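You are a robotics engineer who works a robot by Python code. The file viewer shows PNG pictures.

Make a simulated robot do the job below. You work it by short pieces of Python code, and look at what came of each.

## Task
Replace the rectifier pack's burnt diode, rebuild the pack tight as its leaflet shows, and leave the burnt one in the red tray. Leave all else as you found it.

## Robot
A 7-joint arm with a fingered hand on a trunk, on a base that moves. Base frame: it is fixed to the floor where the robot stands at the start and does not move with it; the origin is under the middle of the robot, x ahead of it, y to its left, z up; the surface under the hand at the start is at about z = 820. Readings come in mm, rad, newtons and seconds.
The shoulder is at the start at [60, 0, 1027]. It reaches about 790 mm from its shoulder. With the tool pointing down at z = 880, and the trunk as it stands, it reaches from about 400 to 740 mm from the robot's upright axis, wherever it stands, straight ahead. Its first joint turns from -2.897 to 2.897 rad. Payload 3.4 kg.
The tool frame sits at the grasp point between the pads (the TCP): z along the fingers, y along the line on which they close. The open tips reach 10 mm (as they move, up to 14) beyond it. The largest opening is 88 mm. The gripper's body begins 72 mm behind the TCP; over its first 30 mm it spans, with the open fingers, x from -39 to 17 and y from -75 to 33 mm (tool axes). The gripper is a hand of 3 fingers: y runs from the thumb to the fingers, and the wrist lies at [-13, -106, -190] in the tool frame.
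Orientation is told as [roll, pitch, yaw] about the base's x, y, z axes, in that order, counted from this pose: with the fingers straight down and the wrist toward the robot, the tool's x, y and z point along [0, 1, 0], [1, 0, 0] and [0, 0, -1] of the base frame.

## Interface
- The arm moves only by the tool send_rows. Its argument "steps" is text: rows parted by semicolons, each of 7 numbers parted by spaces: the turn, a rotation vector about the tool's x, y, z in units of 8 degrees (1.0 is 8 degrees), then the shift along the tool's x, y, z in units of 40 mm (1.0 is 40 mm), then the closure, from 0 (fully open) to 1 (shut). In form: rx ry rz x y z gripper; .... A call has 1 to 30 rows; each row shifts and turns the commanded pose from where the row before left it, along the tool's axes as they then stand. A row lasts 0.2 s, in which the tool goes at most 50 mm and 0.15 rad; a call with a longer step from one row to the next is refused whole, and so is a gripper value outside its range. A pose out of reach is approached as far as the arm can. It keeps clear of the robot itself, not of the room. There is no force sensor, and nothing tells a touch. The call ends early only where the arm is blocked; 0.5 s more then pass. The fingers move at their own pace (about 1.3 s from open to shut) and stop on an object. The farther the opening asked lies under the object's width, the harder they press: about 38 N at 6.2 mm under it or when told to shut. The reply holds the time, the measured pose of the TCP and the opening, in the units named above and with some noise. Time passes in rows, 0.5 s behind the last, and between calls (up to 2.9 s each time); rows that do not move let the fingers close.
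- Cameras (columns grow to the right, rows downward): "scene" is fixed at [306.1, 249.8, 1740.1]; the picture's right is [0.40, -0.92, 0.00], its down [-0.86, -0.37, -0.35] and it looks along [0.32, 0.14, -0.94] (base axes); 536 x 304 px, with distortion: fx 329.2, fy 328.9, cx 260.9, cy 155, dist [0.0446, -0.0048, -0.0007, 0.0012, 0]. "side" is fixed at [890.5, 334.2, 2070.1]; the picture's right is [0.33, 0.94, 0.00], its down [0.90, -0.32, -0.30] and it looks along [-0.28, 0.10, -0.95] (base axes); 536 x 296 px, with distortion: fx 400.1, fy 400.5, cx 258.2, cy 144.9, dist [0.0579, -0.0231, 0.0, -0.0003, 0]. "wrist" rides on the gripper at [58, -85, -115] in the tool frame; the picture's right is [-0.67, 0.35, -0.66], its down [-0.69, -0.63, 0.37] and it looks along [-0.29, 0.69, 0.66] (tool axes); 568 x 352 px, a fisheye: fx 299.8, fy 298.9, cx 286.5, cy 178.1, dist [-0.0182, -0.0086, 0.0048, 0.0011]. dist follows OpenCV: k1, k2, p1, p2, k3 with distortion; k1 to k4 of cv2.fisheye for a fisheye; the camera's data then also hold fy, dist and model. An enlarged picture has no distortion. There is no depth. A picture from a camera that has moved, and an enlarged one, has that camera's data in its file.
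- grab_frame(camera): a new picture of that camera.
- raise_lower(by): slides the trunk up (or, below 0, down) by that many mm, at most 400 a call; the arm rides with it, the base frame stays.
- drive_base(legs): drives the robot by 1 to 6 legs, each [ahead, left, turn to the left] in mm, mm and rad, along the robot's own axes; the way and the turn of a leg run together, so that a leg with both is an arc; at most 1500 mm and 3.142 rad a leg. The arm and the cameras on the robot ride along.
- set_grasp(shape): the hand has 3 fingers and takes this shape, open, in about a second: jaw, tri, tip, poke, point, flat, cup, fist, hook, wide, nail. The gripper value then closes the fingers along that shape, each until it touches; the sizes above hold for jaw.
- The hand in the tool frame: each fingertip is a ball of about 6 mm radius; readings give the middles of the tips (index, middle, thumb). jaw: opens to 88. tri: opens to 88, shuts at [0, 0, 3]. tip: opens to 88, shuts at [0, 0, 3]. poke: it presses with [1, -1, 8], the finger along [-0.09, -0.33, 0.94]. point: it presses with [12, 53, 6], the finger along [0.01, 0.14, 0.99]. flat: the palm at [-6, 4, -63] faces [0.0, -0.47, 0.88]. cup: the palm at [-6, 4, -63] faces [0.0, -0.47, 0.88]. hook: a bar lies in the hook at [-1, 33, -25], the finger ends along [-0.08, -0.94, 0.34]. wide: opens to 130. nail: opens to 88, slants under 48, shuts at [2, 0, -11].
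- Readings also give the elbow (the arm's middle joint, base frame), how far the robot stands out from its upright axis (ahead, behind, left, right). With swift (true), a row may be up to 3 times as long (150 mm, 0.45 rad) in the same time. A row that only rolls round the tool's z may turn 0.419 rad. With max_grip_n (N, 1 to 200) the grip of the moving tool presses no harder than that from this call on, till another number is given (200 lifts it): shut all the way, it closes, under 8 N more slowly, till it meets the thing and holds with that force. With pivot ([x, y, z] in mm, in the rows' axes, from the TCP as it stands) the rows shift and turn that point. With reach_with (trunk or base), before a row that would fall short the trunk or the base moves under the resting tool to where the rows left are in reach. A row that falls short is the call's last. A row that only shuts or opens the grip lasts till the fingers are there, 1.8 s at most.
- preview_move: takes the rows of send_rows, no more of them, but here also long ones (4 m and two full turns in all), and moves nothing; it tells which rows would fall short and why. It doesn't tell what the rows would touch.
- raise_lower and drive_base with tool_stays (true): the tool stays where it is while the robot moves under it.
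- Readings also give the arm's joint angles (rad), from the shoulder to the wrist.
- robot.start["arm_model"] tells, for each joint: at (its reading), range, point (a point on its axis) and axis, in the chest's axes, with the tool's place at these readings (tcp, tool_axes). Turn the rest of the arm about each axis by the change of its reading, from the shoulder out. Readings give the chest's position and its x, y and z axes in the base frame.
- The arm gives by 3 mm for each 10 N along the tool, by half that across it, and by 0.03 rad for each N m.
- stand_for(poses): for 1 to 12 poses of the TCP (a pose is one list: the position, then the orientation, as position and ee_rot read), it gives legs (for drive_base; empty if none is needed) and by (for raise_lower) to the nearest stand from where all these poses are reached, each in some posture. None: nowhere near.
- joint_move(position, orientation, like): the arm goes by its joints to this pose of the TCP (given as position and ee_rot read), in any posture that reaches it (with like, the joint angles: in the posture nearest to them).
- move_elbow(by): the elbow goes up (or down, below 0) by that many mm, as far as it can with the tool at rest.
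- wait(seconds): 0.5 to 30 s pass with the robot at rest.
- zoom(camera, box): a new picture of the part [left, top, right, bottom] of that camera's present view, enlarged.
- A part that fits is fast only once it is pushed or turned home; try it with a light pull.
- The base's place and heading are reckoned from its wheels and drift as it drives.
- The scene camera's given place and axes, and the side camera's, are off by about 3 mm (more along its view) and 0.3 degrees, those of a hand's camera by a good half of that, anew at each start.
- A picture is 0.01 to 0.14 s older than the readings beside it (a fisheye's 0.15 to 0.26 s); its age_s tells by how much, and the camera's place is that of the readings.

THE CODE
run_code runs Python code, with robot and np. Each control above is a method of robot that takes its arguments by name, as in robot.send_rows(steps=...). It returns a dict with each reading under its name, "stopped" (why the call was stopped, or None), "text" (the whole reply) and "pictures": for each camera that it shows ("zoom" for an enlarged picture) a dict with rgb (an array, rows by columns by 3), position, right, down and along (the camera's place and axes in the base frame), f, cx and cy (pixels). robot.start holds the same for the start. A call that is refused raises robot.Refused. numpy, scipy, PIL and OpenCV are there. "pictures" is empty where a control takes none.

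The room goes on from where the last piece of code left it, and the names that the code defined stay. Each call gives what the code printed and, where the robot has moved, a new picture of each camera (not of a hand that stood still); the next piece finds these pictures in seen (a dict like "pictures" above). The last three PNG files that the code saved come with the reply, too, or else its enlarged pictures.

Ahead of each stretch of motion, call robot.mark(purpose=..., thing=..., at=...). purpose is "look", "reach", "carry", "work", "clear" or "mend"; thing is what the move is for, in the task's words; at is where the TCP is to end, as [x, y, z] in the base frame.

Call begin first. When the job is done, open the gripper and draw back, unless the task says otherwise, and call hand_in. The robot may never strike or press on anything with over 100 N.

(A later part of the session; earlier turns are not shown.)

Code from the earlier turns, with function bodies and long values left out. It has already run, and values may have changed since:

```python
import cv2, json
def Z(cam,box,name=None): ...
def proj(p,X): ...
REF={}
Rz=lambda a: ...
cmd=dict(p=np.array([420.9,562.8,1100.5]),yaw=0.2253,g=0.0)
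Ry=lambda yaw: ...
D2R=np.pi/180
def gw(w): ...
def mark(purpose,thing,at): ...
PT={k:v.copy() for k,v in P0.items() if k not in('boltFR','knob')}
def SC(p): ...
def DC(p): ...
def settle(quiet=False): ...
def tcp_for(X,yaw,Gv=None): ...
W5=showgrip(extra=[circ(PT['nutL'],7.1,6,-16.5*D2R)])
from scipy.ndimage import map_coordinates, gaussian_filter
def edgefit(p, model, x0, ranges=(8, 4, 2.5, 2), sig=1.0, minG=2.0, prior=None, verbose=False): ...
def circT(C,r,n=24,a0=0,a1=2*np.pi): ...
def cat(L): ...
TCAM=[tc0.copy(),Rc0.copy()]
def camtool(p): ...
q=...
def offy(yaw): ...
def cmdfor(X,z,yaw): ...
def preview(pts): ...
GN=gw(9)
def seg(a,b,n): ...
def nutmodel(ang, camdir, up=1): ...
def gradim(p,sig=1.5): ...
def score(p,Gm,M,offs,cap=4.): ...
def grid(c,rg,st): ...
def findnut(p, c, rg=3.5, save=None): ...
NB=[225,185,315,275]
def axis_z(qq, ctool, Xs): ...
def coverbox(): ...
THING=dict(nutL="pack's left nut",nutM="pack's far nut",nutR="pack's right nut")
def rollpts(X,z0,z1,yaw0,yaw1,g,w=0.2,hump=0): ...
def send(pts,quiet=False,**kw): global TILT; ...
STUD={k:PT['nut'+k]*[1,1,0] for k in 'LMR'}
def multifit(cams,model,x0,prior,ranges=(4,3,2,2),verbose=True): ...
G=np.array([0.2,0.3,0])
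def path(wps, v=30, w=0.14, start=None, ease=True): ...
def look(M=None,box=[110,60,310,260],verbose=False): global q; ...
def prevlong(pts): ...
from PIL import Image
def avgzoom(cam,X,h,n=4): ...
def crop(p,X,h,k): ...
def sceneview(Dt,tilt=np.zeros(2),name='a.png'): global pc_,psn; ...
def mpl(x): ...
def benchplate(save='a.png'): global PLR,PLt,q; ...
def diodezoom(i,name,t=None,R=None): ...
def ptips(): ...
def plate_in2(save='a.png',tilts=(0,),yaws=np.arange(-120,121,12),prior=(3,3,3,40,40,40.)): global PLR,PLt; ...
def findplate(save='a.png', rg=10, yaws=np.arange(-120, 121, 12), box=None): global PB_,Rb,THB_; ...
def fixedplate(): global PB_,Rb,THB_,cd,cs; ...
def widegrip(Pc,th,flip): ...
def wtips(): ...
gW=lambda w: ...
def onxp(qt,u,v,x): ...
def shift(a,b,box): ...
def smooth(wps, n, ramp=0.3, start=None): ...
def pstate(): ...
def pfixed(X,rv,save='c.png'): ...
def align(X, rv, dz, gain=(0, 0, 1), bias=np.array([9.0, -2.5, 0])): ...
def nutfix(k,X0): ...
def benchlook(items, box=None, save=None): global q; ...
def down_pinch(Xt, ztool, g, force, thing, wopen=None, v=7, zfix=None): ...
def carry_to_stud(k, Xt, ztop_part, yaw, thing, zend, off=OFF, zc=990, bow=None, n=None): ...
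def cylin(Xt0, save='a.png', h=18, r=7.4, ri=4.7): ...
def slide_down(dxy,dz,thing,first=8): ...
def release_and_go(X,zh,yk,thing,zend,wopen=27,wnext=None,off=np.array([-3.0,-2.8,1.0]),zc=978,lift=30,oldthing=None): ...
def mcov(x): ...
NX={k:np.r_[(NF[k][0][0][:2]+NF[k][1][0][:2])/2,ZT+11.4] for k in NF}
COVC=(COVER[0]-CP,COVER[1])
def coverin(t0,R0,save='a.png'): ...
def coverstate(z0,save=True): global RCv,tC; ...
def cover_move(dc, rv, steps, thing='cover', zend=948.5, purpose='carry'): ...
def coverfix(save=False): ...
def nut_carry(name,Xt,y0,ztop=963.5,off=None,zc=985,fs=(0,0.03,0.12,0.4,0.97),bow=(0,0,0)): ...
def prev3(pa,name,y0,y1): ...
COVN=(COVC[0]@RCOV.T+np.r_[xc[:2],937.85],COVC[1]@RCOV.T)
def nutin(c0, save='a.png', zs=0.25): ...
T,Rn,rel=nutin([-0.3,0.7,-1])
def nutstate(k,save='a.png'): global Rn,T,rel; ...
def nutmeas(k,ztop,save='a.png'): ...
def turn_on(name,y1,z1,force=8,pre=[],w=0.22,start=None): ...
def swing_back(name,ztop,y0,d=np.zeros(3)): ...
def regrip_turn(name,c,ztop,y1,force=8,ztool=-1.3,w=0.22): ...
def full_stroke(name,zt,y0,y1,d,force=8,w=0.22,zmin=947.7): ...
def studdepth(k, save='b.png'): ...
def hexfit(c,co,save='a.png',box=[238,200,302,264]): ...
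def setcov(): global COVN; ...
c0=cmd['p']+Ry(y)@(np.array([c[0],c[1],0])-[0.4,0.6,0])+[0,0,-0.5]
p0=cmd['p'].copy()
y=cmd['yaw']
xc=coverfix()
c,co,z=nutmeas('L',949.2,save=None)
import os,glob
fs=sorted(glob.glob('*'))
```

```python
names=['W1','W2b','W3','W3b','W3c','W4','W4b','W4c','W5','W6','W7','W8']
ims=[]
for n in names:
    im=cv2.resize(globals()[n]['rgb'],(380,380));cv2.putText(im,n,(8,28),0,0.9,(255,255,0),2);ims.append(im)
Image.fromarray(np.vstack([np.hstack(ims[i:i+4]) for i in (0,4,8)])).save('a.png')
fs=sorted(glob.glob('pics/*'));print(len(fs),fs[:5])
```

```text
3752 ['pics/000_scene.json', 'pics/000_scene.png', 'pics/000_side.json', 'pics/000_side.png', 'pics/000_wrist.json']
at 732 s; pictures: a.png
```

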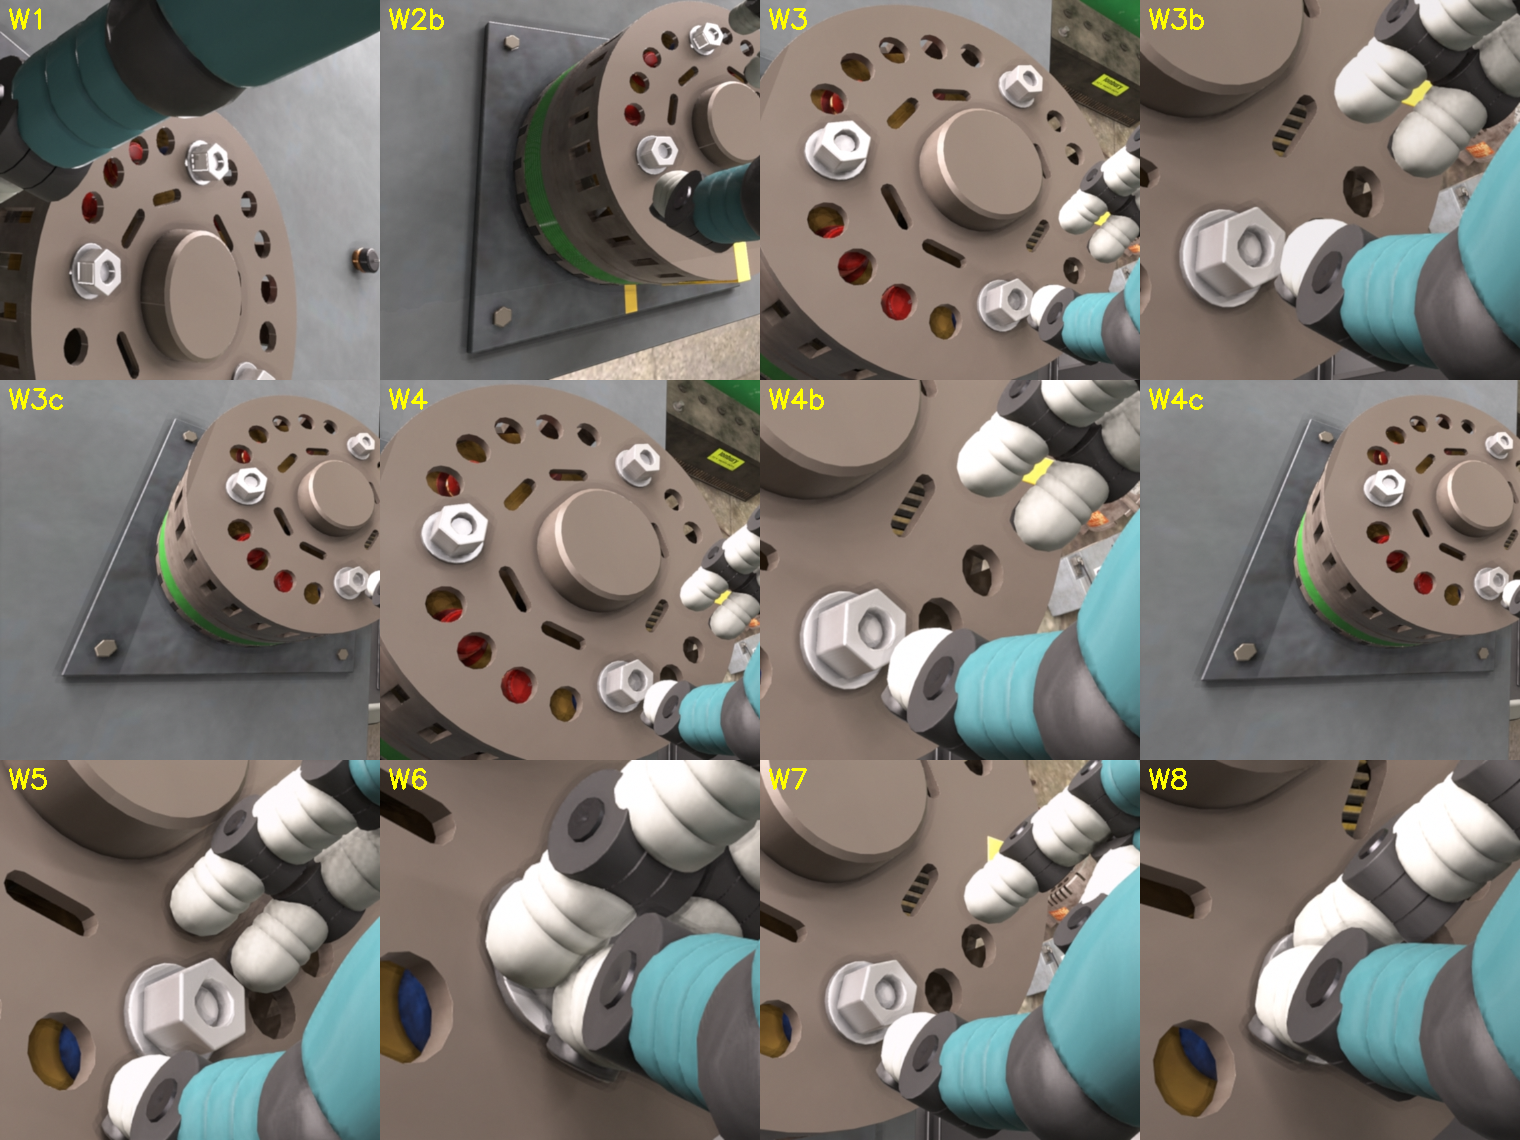

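```python
def rectnut(p,c,half=9,n=540):
    qq=camtool(p);c,rel,s=findnut(p,c,rg=4)
    def mk(x):
        cs=[np.array([7.13*np.cos(x[2]+k*np.pi/3),7.13*np.sin(x[2]+k*np.pi/3),0]) for k in range(7)]
        P,T=cat([seg(cs[k]*0.88+cs[k+1]*0.12,cs[k]*0.12+cs[k+1]*0.88,14) for k in range(6)]+[circT([0,0,0],3.75,40)]);return P+[x[0],x[1],c[2]],T
    x,_=edgefit(qq,mk,[c[0],c[1],-rel*D2R],ranges=(4,3,2),sig=1.2,minG=0.8);c=np.array([x[0],x[1],c[2]])
    v=c-TCAM[0];e1=np.r_[v[:2]/np.linalg.norm(v[:2]),0];e2=np.array([-e1[1],e1[0],0]);k=np.linalg.norm(v[:2])/v[2]
    g=np.linspace(-half,half,n);X=c+g[None,:,None]*e1+g[:,None,None]*e2;uv=proj(qq,X).astype(np.float32)
    im=cv2.remap(p['rgb'],uv[...,0],uv[...,1],cv2.INTER_CUBIC)
    return im,g,k,c
ims=[];prof=[]
pn=Z('wrist',[238,200,302,264])
for p_,c_ in [(W5,[0,0,-2.8]),(pn,[0,0.7,-0.6])]:
    im,g,k,cc=rectnut(p_,c_);print(cc,k)
    pr=im[255:285].astype(float).mean((0,2));prof.append(pr)
    im=im.copy()
    for x_ in range(-4,5): cv2.line(im,(int((x_+9)*30),330),(int((x_+9)*30),345),(0,255,0),1)
    ims.append(im)
Image.fromarray(np.hstack(ims)).save('a.png')
for pr in prof:
    d=np.gradient(gaussian_filter(pr,2));m=(g>-1)&(g<2.2);print('stud edge',g[m][d[m].argmin()].round(2),'| dark ring',g[m][pr[m].argmin()].round(2), '| profile',np.round(pr[150:390:8]))
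```

```text
[ 0.59 -1.05 -2.8 ] 0.9143077599198032
[ 0.04  0.6  -0.6 ] 0.9113400146990653
stud edge 0.52 | dark ring 0.75 | profile [180. 147. 135. 138. 145. 162. 170. 174. 188. 190. 190. 191. 190. 190.
 183. 173. 161. 119.  94. 118. 136. 143. 152. 171. 193. 201. 205. 228.
 252. 236.]
stud edge 0.58 | dark ring 0.78 | profile [137. 110. 114. 134. 139. 152. 160. 162. 164. 166. 168. 170. 171. 173.
 175. 177. 172. 139.  81. 114. 134. 142. 169. 182. 186. 189. 192. 215.
 229. 155.]
at 732 s; pictures: a.png
```

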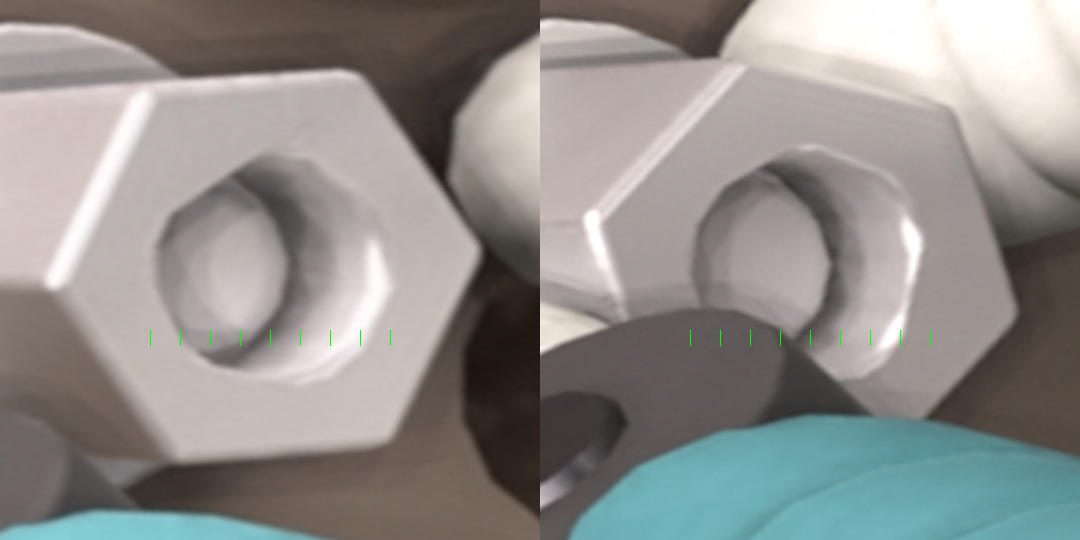

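```python
def goto_nut(name,old,yk=28*D2R,zh=848):
    p0=cmd['p'].copy();y0=cmd['yaw'];g=gw(24);f=lambda s:y0+(yk-y0)*s
    tg=tcp_for(NX[name]*[1,1,0]+[0,0,zh],yk)-np.array([-3.2,-1.8,1.2]);d=(tg-p0)*[1,1,0]
    pa=path([(p0+[0,0,16],None,g,9),(p0*[1,1,0]+0.06*d+[0,0,978],f(0.12),None,20),(p0*[1,1,0]+0.45*d+[0,0,980],f(0.5),None),(p0*[1,1,0]+0.86*d+[0,0,945],f(0.8),None),(tg*[1,1,0]+[0,0,890],f(0.96),None),(tg+[0,0,10],yk,None),(tg,None,None,8)],v=38,w=0.145)
    pa=[(p,y,g,t) for p,y,_,t in pa];print(len(pa),prevlong(pa));return pa,tg
pa,tg=goto_nut('nutM','nutL')
mark('clear',THING['nutL'],cmd['p']);send([(cmd['p'].copy(),cmd['yaw'],gw(24))],quiet=True)
mark('reach',THING['nutM'],tg*[1,1,0]+[0,0,830]);send(pa,quiet=True);settle()
pw=Z('wrist',[200,190,295,285])
for dz in (0,1,2): print(dz,findnut(pw,[0,0,cmd['p'][2]+dz-831.7],rg=4,save='a.png'))
xc=coverfix();setcov()
def refcmp(name,save='b.png'):
    rows=[]
    for cam in ('scene','side'):
        r=REF[(cam,name)];r=r if isinstance(r,dict) else r[0]
        n=avgzoom(cam,PT[name],10)
        rows.append((r,n))
    return rows
r0=REF[('scene','nutL')];print(type(r0),{k:(v if k!='rgb' else v.shape) for k,v in r0.items()})
```

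```text
24 every row is in reach
t 739.8 cmd [391.79 553.89 846.8 ] 28.0 [0. 0.] err [-3.82 -1.36  0.26] mrad [ 2.4 -2.5 -1.6] w 23.2 [[0.0, 18.1, 2.9], [-7.0, -3.3, -40.4], [0.0, -18.5, 4.0]] q [-0.13  0.19  0.46  2.4  -1.78  0.26  2.  ] trunk 90.0
0 (array([-1.14,  1.08, 15.1 ]), np.float64(29.928751871823607), np.float64(3.277046762925382))
1 (array([-1.56,  1.73, 16.1 ]), np.float64(-29.56796538133716), np.float64(3.331908450398393))
2 (array([-2. ,  2.3, 17.1]), np.float64(28.789568747796693), np.float64(3.404805887865645))
multifit [483.73 372.8  937.99  -2.42  -2.62   7.99] [(462, 480), (448, 480)] med 0.25
cover: centre [ 0.42 -0.77  0.29] rot [-2.42 -2.62  7.99]
<class 'dict'> {'position': array([ 306.1,  249.8, 1740.1]), 'right': array([ 0.4 , -0.92,  0.  ]), 'down': array([-0.86, -0.37, -0.35]), 'along': array([ 0.32,  0.14, -0.94]), 'f': 4193.6, 'cx': 763.5, 'cy': -254.5, 'age_s': 0.131, 'rgb': (306, 536, 3)}
at 740 s; pictures: scene, wrist, side, a.png
```

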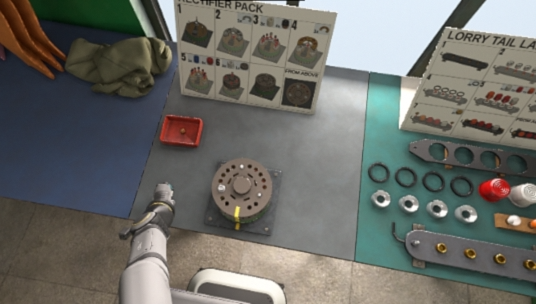

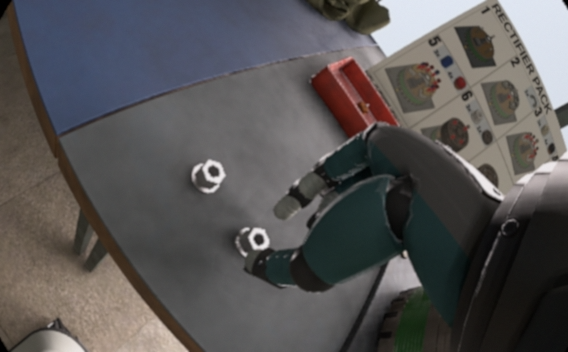

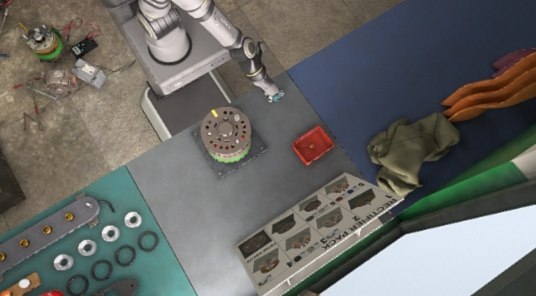

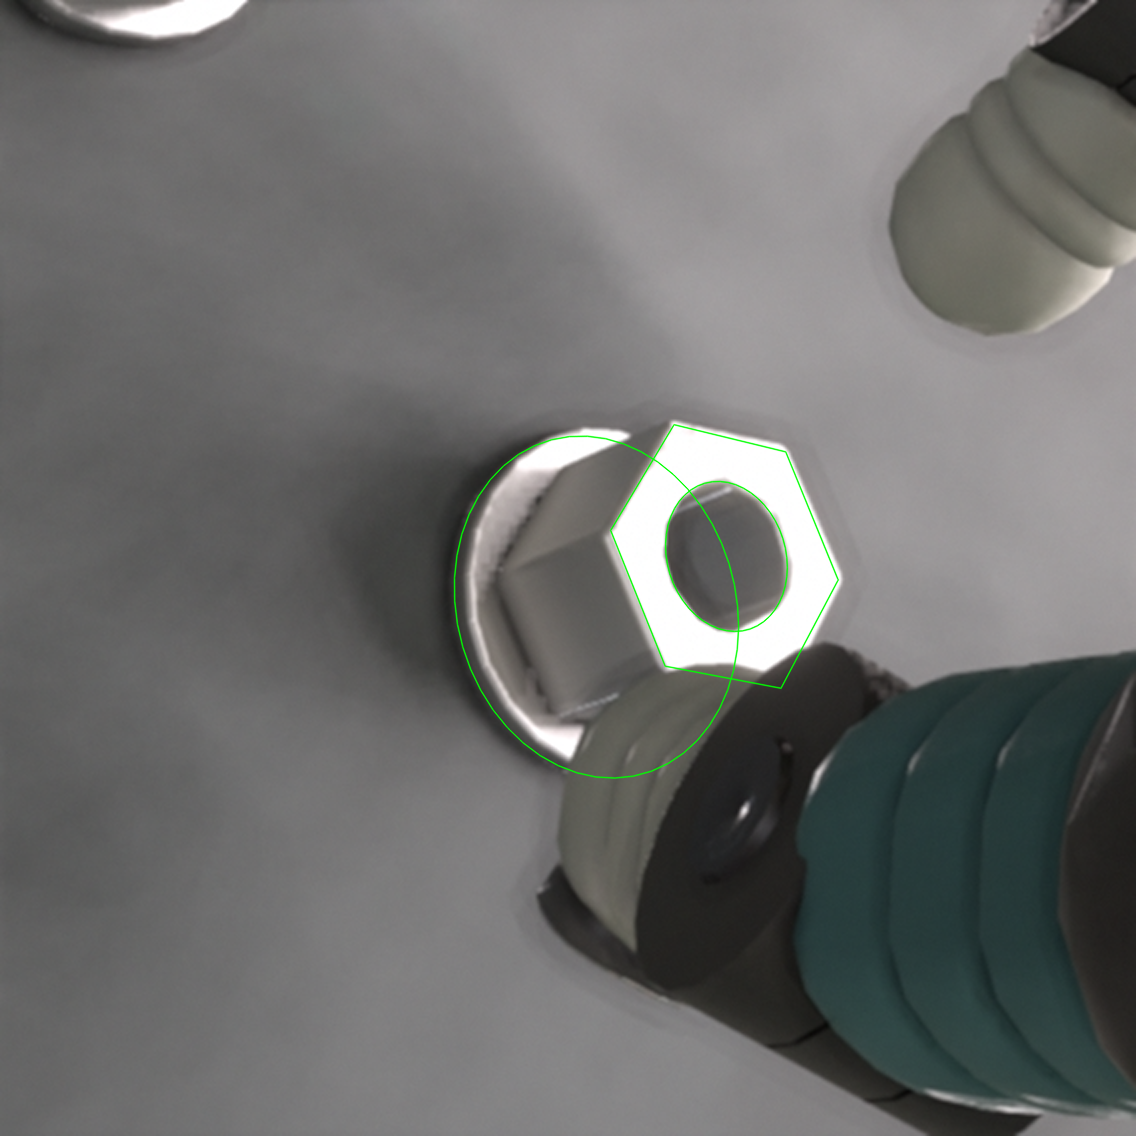

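```python
def nut3d(cs,cd,k):
    # position (x,y,z) and angle of a fitted nut from both fixed cameras
    X0=np.r_[STUD[k][:2],949.15];best=(-1,)
    cds=[np.arctan2(p['position'][1]-X0[1],p['position'][0]-X0[0]) for p in (cs,cd)]
    Gs=[gradim(p) for p in (cs,cd)]
    for a in np.arange(0,60,2)*D2R:
        s=sum(score(p,G_,nutmodel(a,c_,1),grid(X0,1.0,0.25)).max() for p,G_,c_ in zip((cs,cd),Gs,cds))
        if s>best[0]:best=(s,a)
    def m(x): return [(nutmodel(x[3]/1000,c_,1)[0]+x[:3],nutmodel(x[3]/1000,c_,1)[1]) for c_ in cds]
    x=multifit([cs,cd],m,np.r_[X0,best[1]*1000],np.array([3,3,3,300.]),ranges=(3,2,2),verbose=False)
    return x,m(x)
def refcmp(k,save='b.png'):
    name='nut'+k;out=[]
    for lab,(cs,cd) in [('start',(SC(REF[('scene',name)]),DC(REF[('side',name)]))),('now',(SC(avgzoom('scene',PT[name],12,6)),DC(avgzoom('side',PT[name],12,6))))]:
        x,mm=nut3d(cs,cd,k);print(k,lab,'off stud',np.round(x[:2]-STUD[k][:2],2),'top %.2f corner at %.1f'%(x[2],(x[3]/1000/D2R)%60))
        row_=[]
        for p in (cs,cd):
            X=x[:3]+np.linspace(-16,16,320)[None,:,None]*np.array([0,-1,0])+np.linspace(-16,16,320)[:,None,None]*np.array([-1,0,0]);uv=proj(p,X).astype(np.float32)
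            row_.append(cv2.remap(p['rgb'],uv[...,0],uv[...,1],cv2.INTER_CUBIC))
        out.append(np.hstack(row_))
    im=np.vstack(out)
    if save:Image.fromarray(im).save(save)
    return im
refcmp('L');
```

```text
L start off stud [-0.07  0.1 ] top 950.17 corner at 43.2
L now off stud [-0.17  0.04] top 949.75 corner at 58.1
at 740 s; pictures: b.png
```

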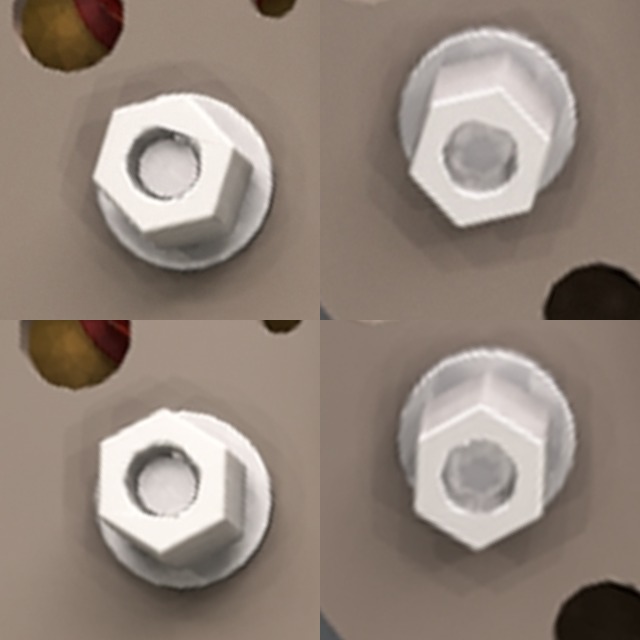

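```python
down_pinch([-1.6,1.8,16.2],-1.0,GN,6,THING['nutM'],v=6.5)
pw=Z('wrist',NB);c,rel,s=findnut(pw,[0.3,0.6,-1.0],save='a.png');print(c,rel,s)
for y0,y1 in [(153,-138),(160,-140),(165,-147)]:
  for fs in [(0,0.1,0.25,0.6,0.97),(0,0.03,0.12,0.4,0.97)]:
    pa,tg=nut_carry('nutM',c,y0*D2R,fs=fs);print(y0,y1,fs,len(pa),str(prev3(pa,'nutM',y0,y1))[:190])
```

```text
t 742.7 cmd [393.7  552.64 829.6 ] 28.0 [0. 0.] err [-3.91 -1.47  0.6 ] mrad [ 2.3 -0.9 -2.1] w 12.6 [[-0.2, 10.8, 3.1], [-6.5, -2.3, -49.6], [-0.7, -10.7, 1.8]] q [-0.1   0.26  0.48  2.4  -1.98  0.3   2.18] trunk 90.0
[ 2.13  1.78 -1.  ] -26.206770890443153 2.5150346177856773
153 -138 (0, 0.1, 0.25, 0.6, 0.97) 21 (11, 'every row is in reach')
153 -138 (0, 0.03, 0.12, 0.4, 0.97) 22 (12, 'every row is in reach')
160 -140 (0, 0.1, 0.25, 0.6, 0.97) 22 (12, 'every row is in reach')
160 -140 (0, 0.03, 0.12, 0.4, 0.97) 23 (12, 'every row is in reach')
165 -147 (0, 0.1, 0.25, 0.6, 0.97) 22 (12, 'every row is in reach')
165 -147 (0, 0.03, 0.12, 0.4, 0.97) 24 (13, 'every row is in reach')
at 743 s; pictures: scene, wrist, side, a.png
```

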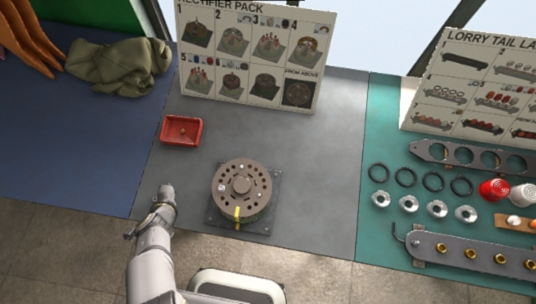

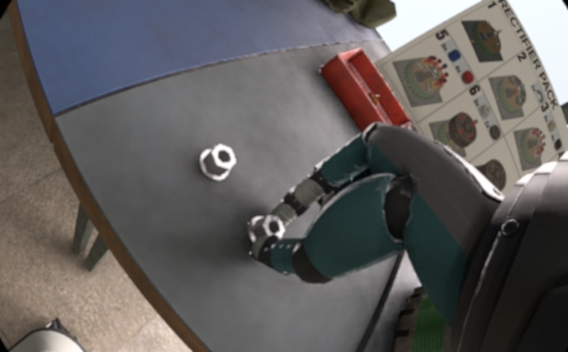

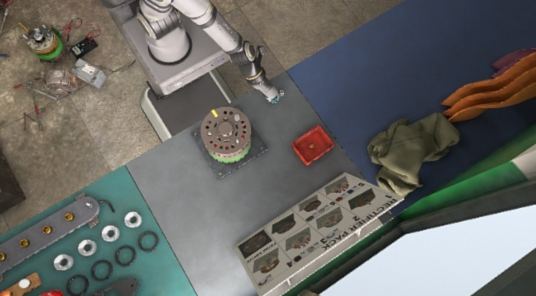

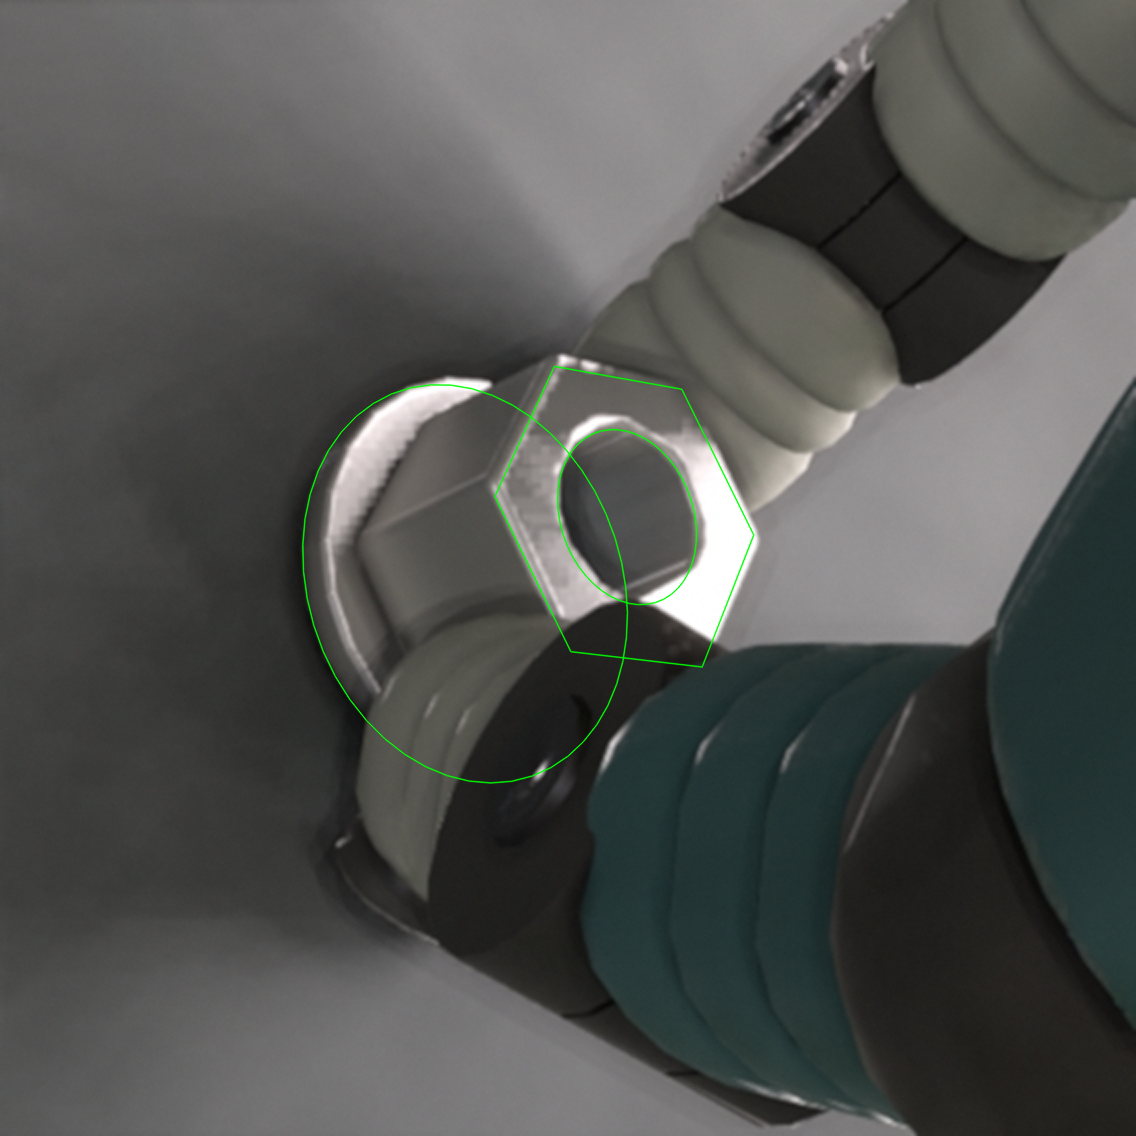

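```python
T=c.copy()
pa,tg=nut_carry('nutM',T,160*D2R,ztop=962.0,off=np.array([-1.9,-3.5,0.3]),fs=(0,0.08,0.2,0.55,0.97))
print(prev3(pa,'nutM',160,-140))
mark('carry',THING['nutM'],tg*[1,1,0]+[0,0,953]);send(pa,quiet=True);settle()
print(preview(rollpts(PT['nutM'],953,952,160*D2R,-140*D2R,GN,w=0.4)))
def nutstate(k,zt=-1.0,save='a.png'):
    global T,Rn,rel
    look(M=COVN,box=coverbox());T,Rn,rel=nutin([T[0],T[1],zt],save=save,zs=0.02)
    a=q['tp']+q['tR']@T-STUD[k];b=q['tp']+q['tR']@(T+Rn@[0,0,11.4])-STUD[k]
    z,side=axis_z(q,T,STUD[k]);print('top - stud',a,'bottom',b,'| top by axis %.2f side %.2f'%(z,side));return a,b,z
a,b,z=nutstate('M')
```

```text
(12, 'every row is in reach')
t 748.3 cmd [533.35 398.85 960.7 ] 160.0 [0. 0.] err [-2.94 -1.96  0.21] mrad [4.5 0.  0.8] w 12.6 [[-0.2, 10.8, 3.1], [-6.5, -2.3, -49.6], [-0.7, -10.7, 1.8]] q [ 0.07  0.85 -0.01  0.9   0.33  1.96 -2.62] trunk 90.0
every row is in reach
true-cmd [-1.57 -2.62  0.91] mrad [ 8.8 -3.4  0.8] n 315
nut top [ 2.26  2.01 -1.  ] tilt [ 36.55 -49.12] corner off pinch line 0.2 62 2.02
top - stud [  0.07   0.82 962.59] bottom [  0.69   1.31 951.22] | top by axis 963.26 side -0.55
at 748 s; pictures: scene, wrist, side, a.png
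```

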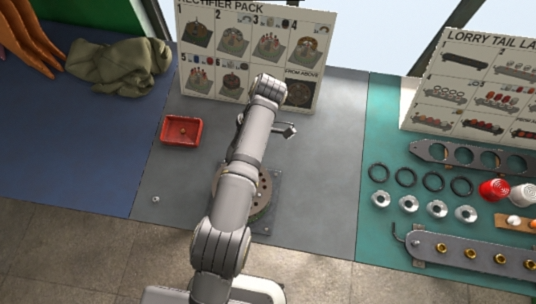

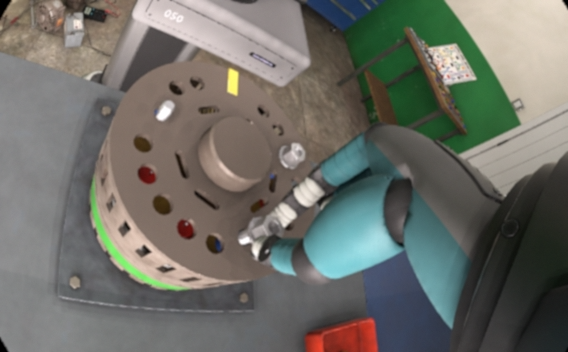

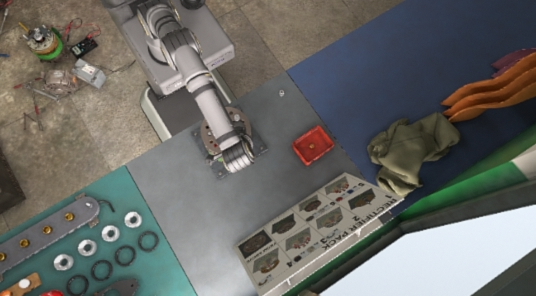

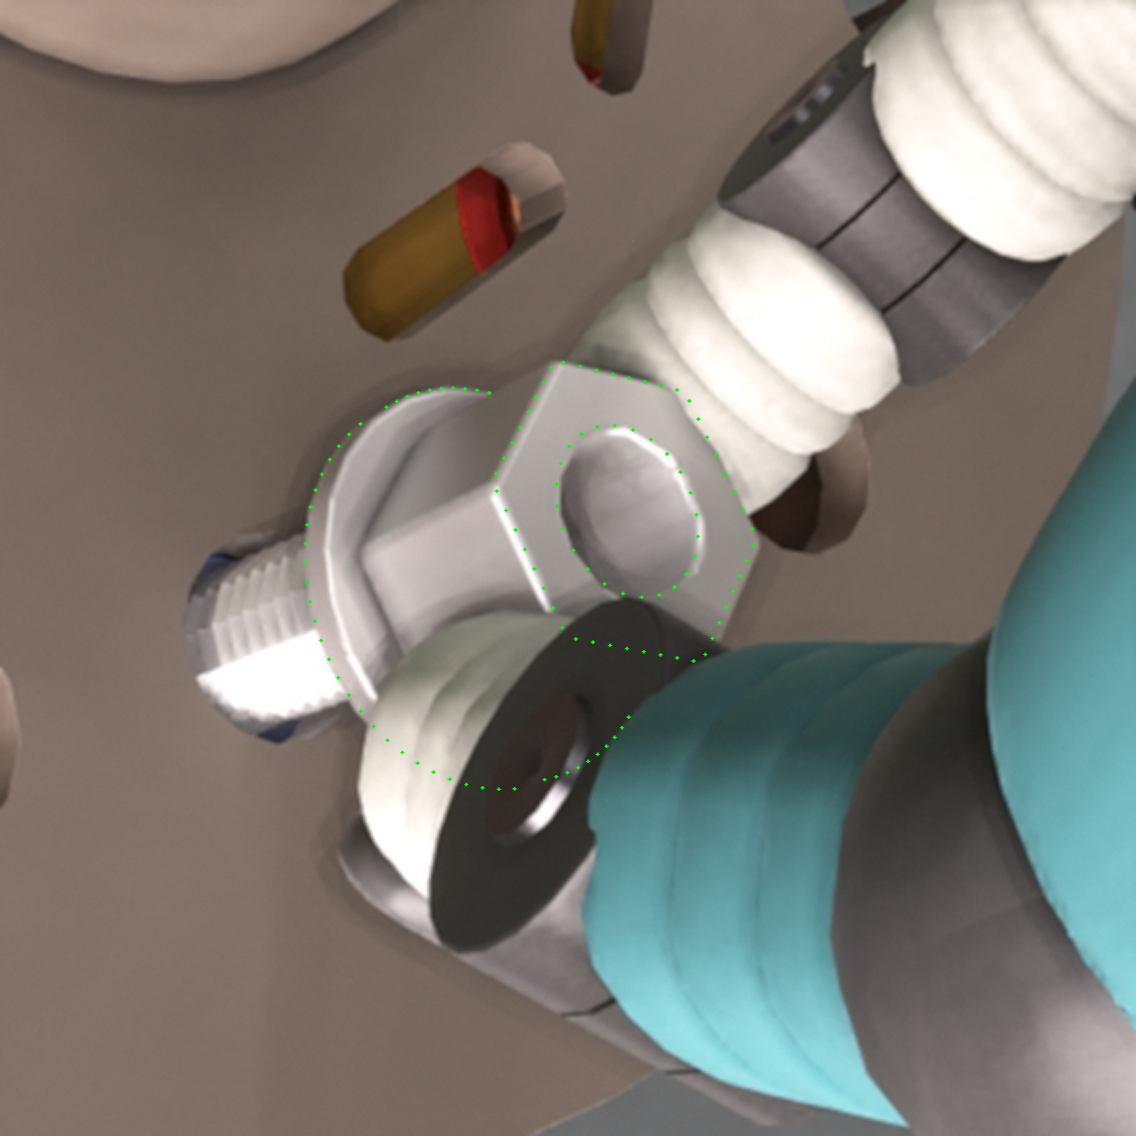

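```python
p0=cmd['p'].copy();d=np.array([-0.6,-1.0,0]);y=cmd['yaw']
mark('carry',THING['nutM'],p0+d+[0,0,-9])
send([(p0+s*d+[0,0,-dz],y,GN) for s,dz in ((0.6,0.6),(1,1.8),(1,3.2),(1,4.6),(1,6.0),(1,7.4),(1,8.6),(1,9.3))],quiet=True);settle()
a,b,z=nutstate('M',zt=-1.3)
```

```text
t 750.5 cmd [532.75 397.85 951.4 ] 160.0 [0. 0.] err [-3.53 -3.26  0.61] mrad [ 4.1 -1.1 -1.4] w 13.1 [[0.7, 12.2, 3.2], [-6.5, -2.3, -49.6], [-0.2, -11.1, 1.7]] q [ 0.07  0.85 -0.01  0.94  0.32  1.93 -2.63] trunk 90.0
true-cmd [-2.05 -2.73  0.93] mrad [ 6.7 -1.9  0.6] n 294
nut top [ 1.65  1.72 -1.3 ] tilt [  6.8  -15.96] corner off pinch line 0.3 56 2.51
top - stud [ -0.53   0.19 953.62] bottom [ -0.37   0.41 942.23] | top by axis 954.13 side 0.31
at 751 s; pictures: scene, wrist, side, a.png
```

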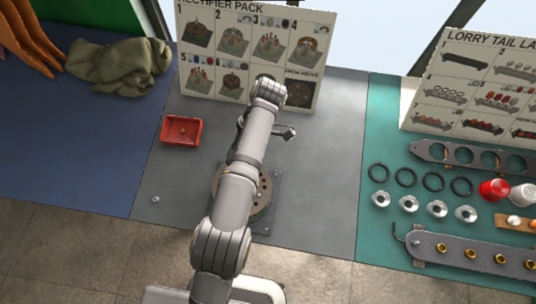

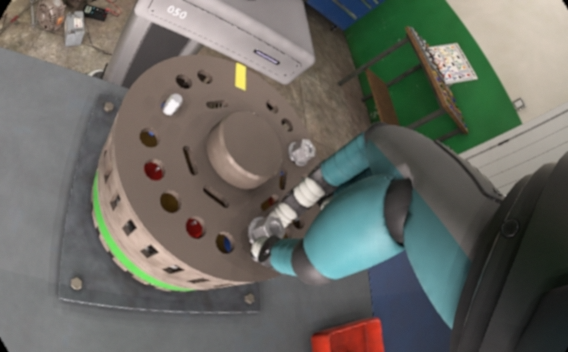

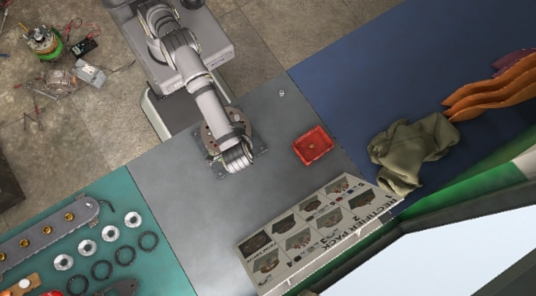

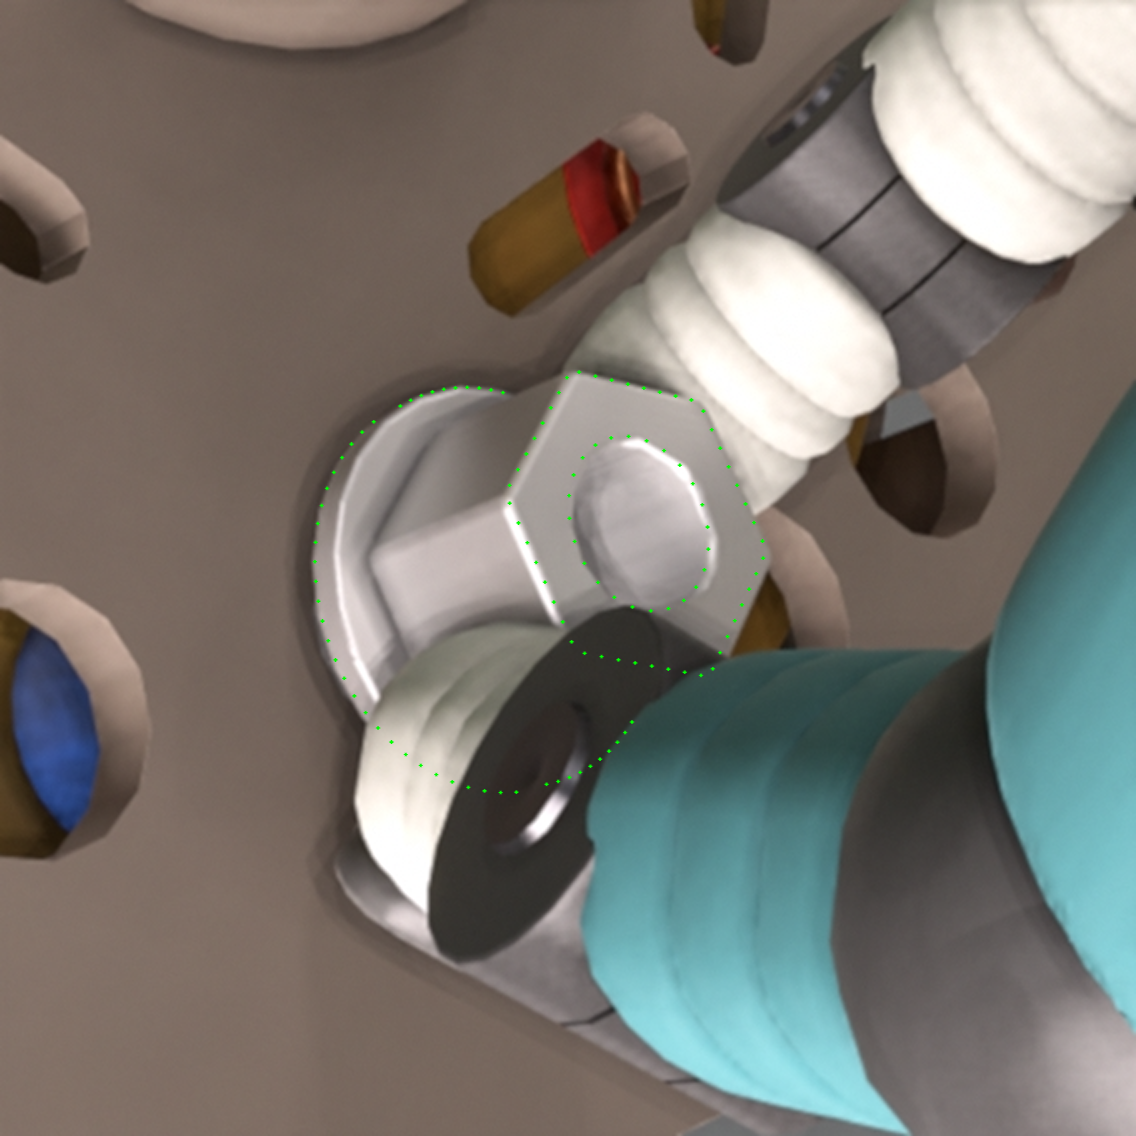

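```python
def turn_first(name,y1,z1,Gv,force=8,w=0.22):
    X=PT[name];y0=cmd['yaw'];c0=cmd['p'].copy();z0=c0[2]+offy(y0)[2];dG=G-np.array([Gv[0],Gv[1],0])
    p1=rollpts(X,z0,z1,y0,y1,GN,w=w);d0=c0-cmdfor(X,z0,y0)-Ry(y0)@dG;n=len(p1)
    p1=[(p+d0*max(0,1-(i+1)/12)+Ry(y)@dG*(1-0.3*(i+1)/n),y,g) for i,(p,y,g) in enumerate(p1)]
    mark('work',THING[name],p1[-1][0]);send(p1,quiet=True,max_grip_n=force);settle()
turn_first('nutM',-140*D2R,950.2,[1.7,1.4])
c,co,z=nutmeas('M',953.2,save='b.png');c2,co2=hexfit(c,co,save=None)
assert 952.3<z<953.9
print(preview(rollpts(PT['nutM'],953,952,-140*D2R,166*D2R,GN,w=0.4)))
```

```text
t 756.5 cmd [531.16 397.7  950.9 ] -140.0 [0. 0.] err [-2.38 -1.93 -0.1 ] mrad [-1.9 -6.5  3.4] w 12.6 [[0.7, 12.2, 3.2], [-6.5, -2.3, -49.6], [0.0, -9.4, 1.9]] q [-0.32  0.84 -0.37  1.   -0.02  1.92  2.65] trunk 90.0
true-cmd [-1.85 -1.38  0.94] mrad [ 3.3 -3.8  5.9] n 255
  nut in tool [ 1.5   1.84 -1.36] corner off line 3.7, corner at 43.7, score 2.73 | top by axis 953.38 (expected 953.20) side -0.05
  hex: centre [1.29 1.85] R 7.17 corner off line 7.6 corner at 47.9 inl 54
every row is in reach
at 756 s; pictures: scene, wrist, side, b.png
```

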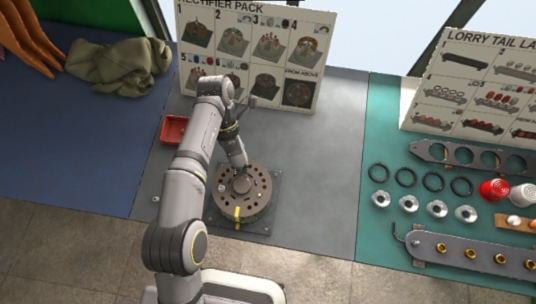

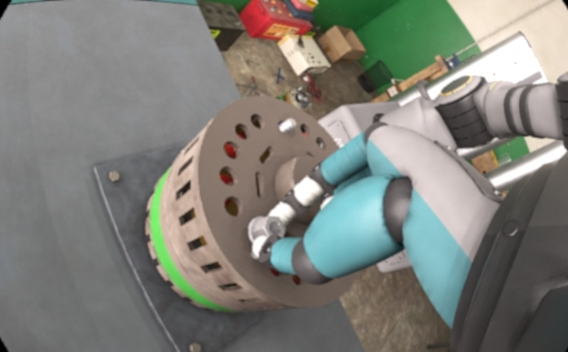

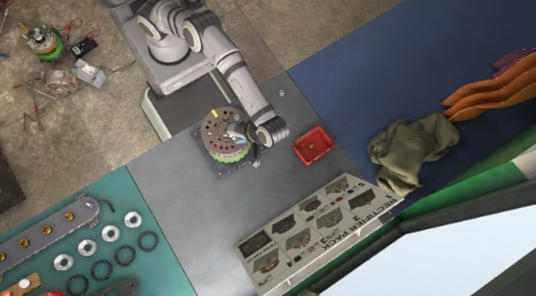

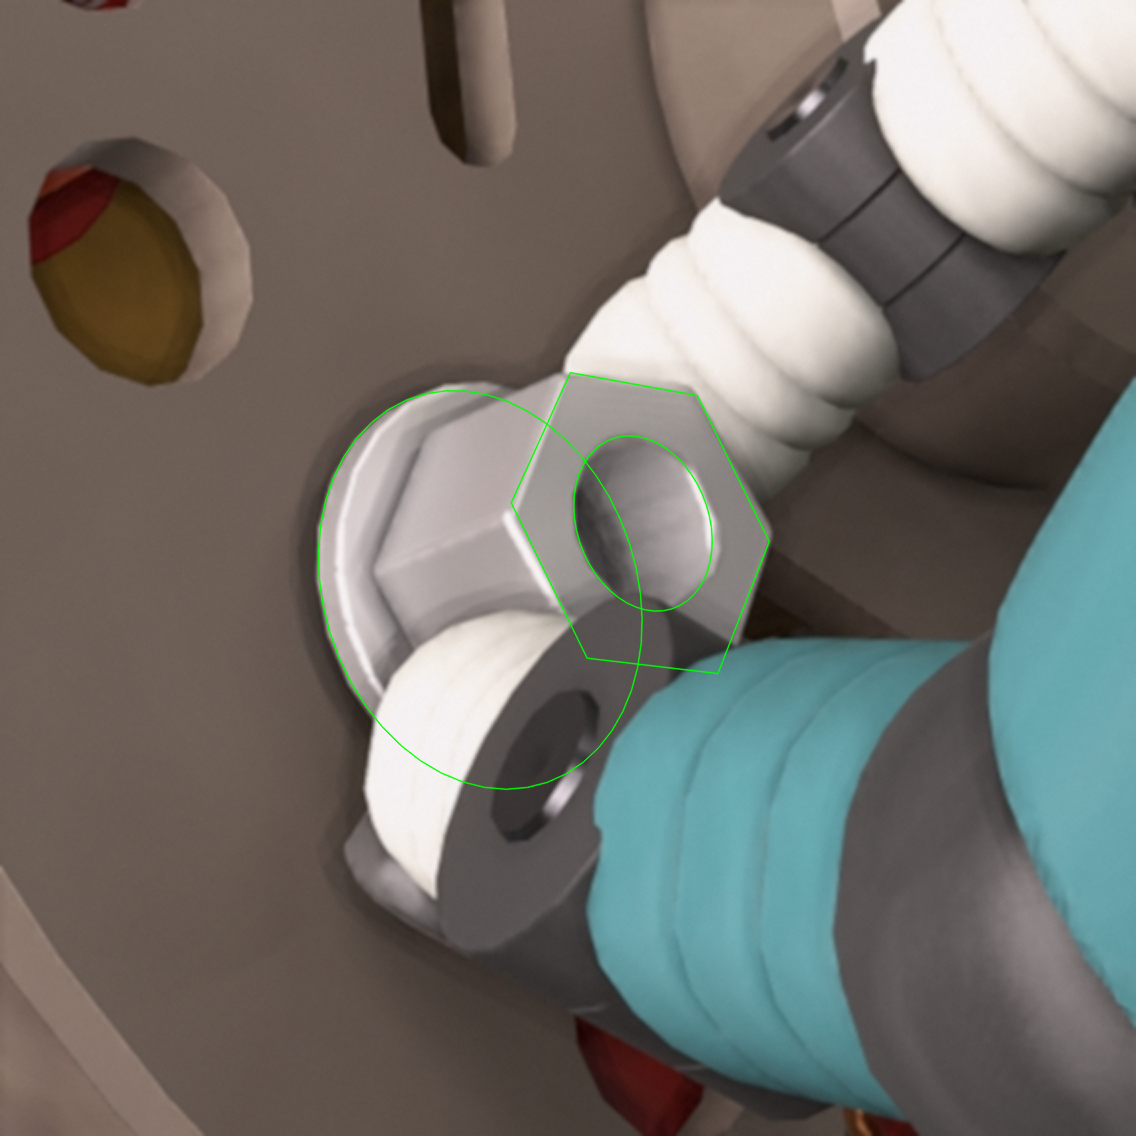

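```python
send(swing_back('nutM',953.3,164*D2R,np.array([0.0,0.8,1.0])),quiet=True);settle()
c,co,z=nutmeas('M',953.3,save='b.png')
assert abs(z-953.3)<0.9 and np.abs(c[:2]).max()<3
zt,c0=regrip_turn('nutM',c,953.35,-142*D2R,ztool=-1.1);dM=c0-cmdfor(PT['nutM'],953.35-2.2,164*D2R);print(dM)
c,co,z=nutmeas('M',zt,save='a.png');c2,co2=hexfit(c,co,save=None)
```

```text
t 762.3 cmd [531.67 397.27 952.64] 164.0 [0. 0.] err [-3.36 -3.69 -0.35] mrad [-0.4 -0.3  0.5] w 25.3 [[-0.6, 17.8, 3.5], [-6.7, -3.5, -40.4], [0.4, -17.9, 1.6]] q [ 0.07  0.85  0.01  0.92  0.27  1.95 -2.67] trunk 90.0
true-cmd [-2.78 -2.66  0.22] mrad [ 2.1 -1.   0.4] n 297
  nut in tool [ 0.53 -0.44 -0.44] corner off line 3.9, corner at 47.9, score 3.21 | top by axis 953.23 (expected 953.30) side -0.10
t 769.6 cmd [531.26 396.4  950.79] -142.0 [0. 0.] err [-3.28 -2.88 -0.84] mrad [-0.1 -4.8  3.8] w 12.2 [[0.9, 10.2, 3.0], [-7.4, -1.7, -49.4], [-0.2, -10.9, 1.7]] q [-0.34  0.85 -0.42  0.99  0.03  1.93  2.66] trunk 90.0
[0.84 0.32 0.29]
true-cmd [-2.02 -1.31  0.21] mrad [ 3.  -3.7  6.1] n 251
  nut in tool [ 0.58  0.63 -1.29] corner off line 12.8, corner at 50.8, score 2.47 | top by axis 952.21 (expected 952.29) side -0.28
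  hex: centre [0.41 0.65] R 7.15 corner off line 9.7 corner at 48.1 inl 53
at 770 s; pictures: scene, wrist, side, b.png, a.png
```

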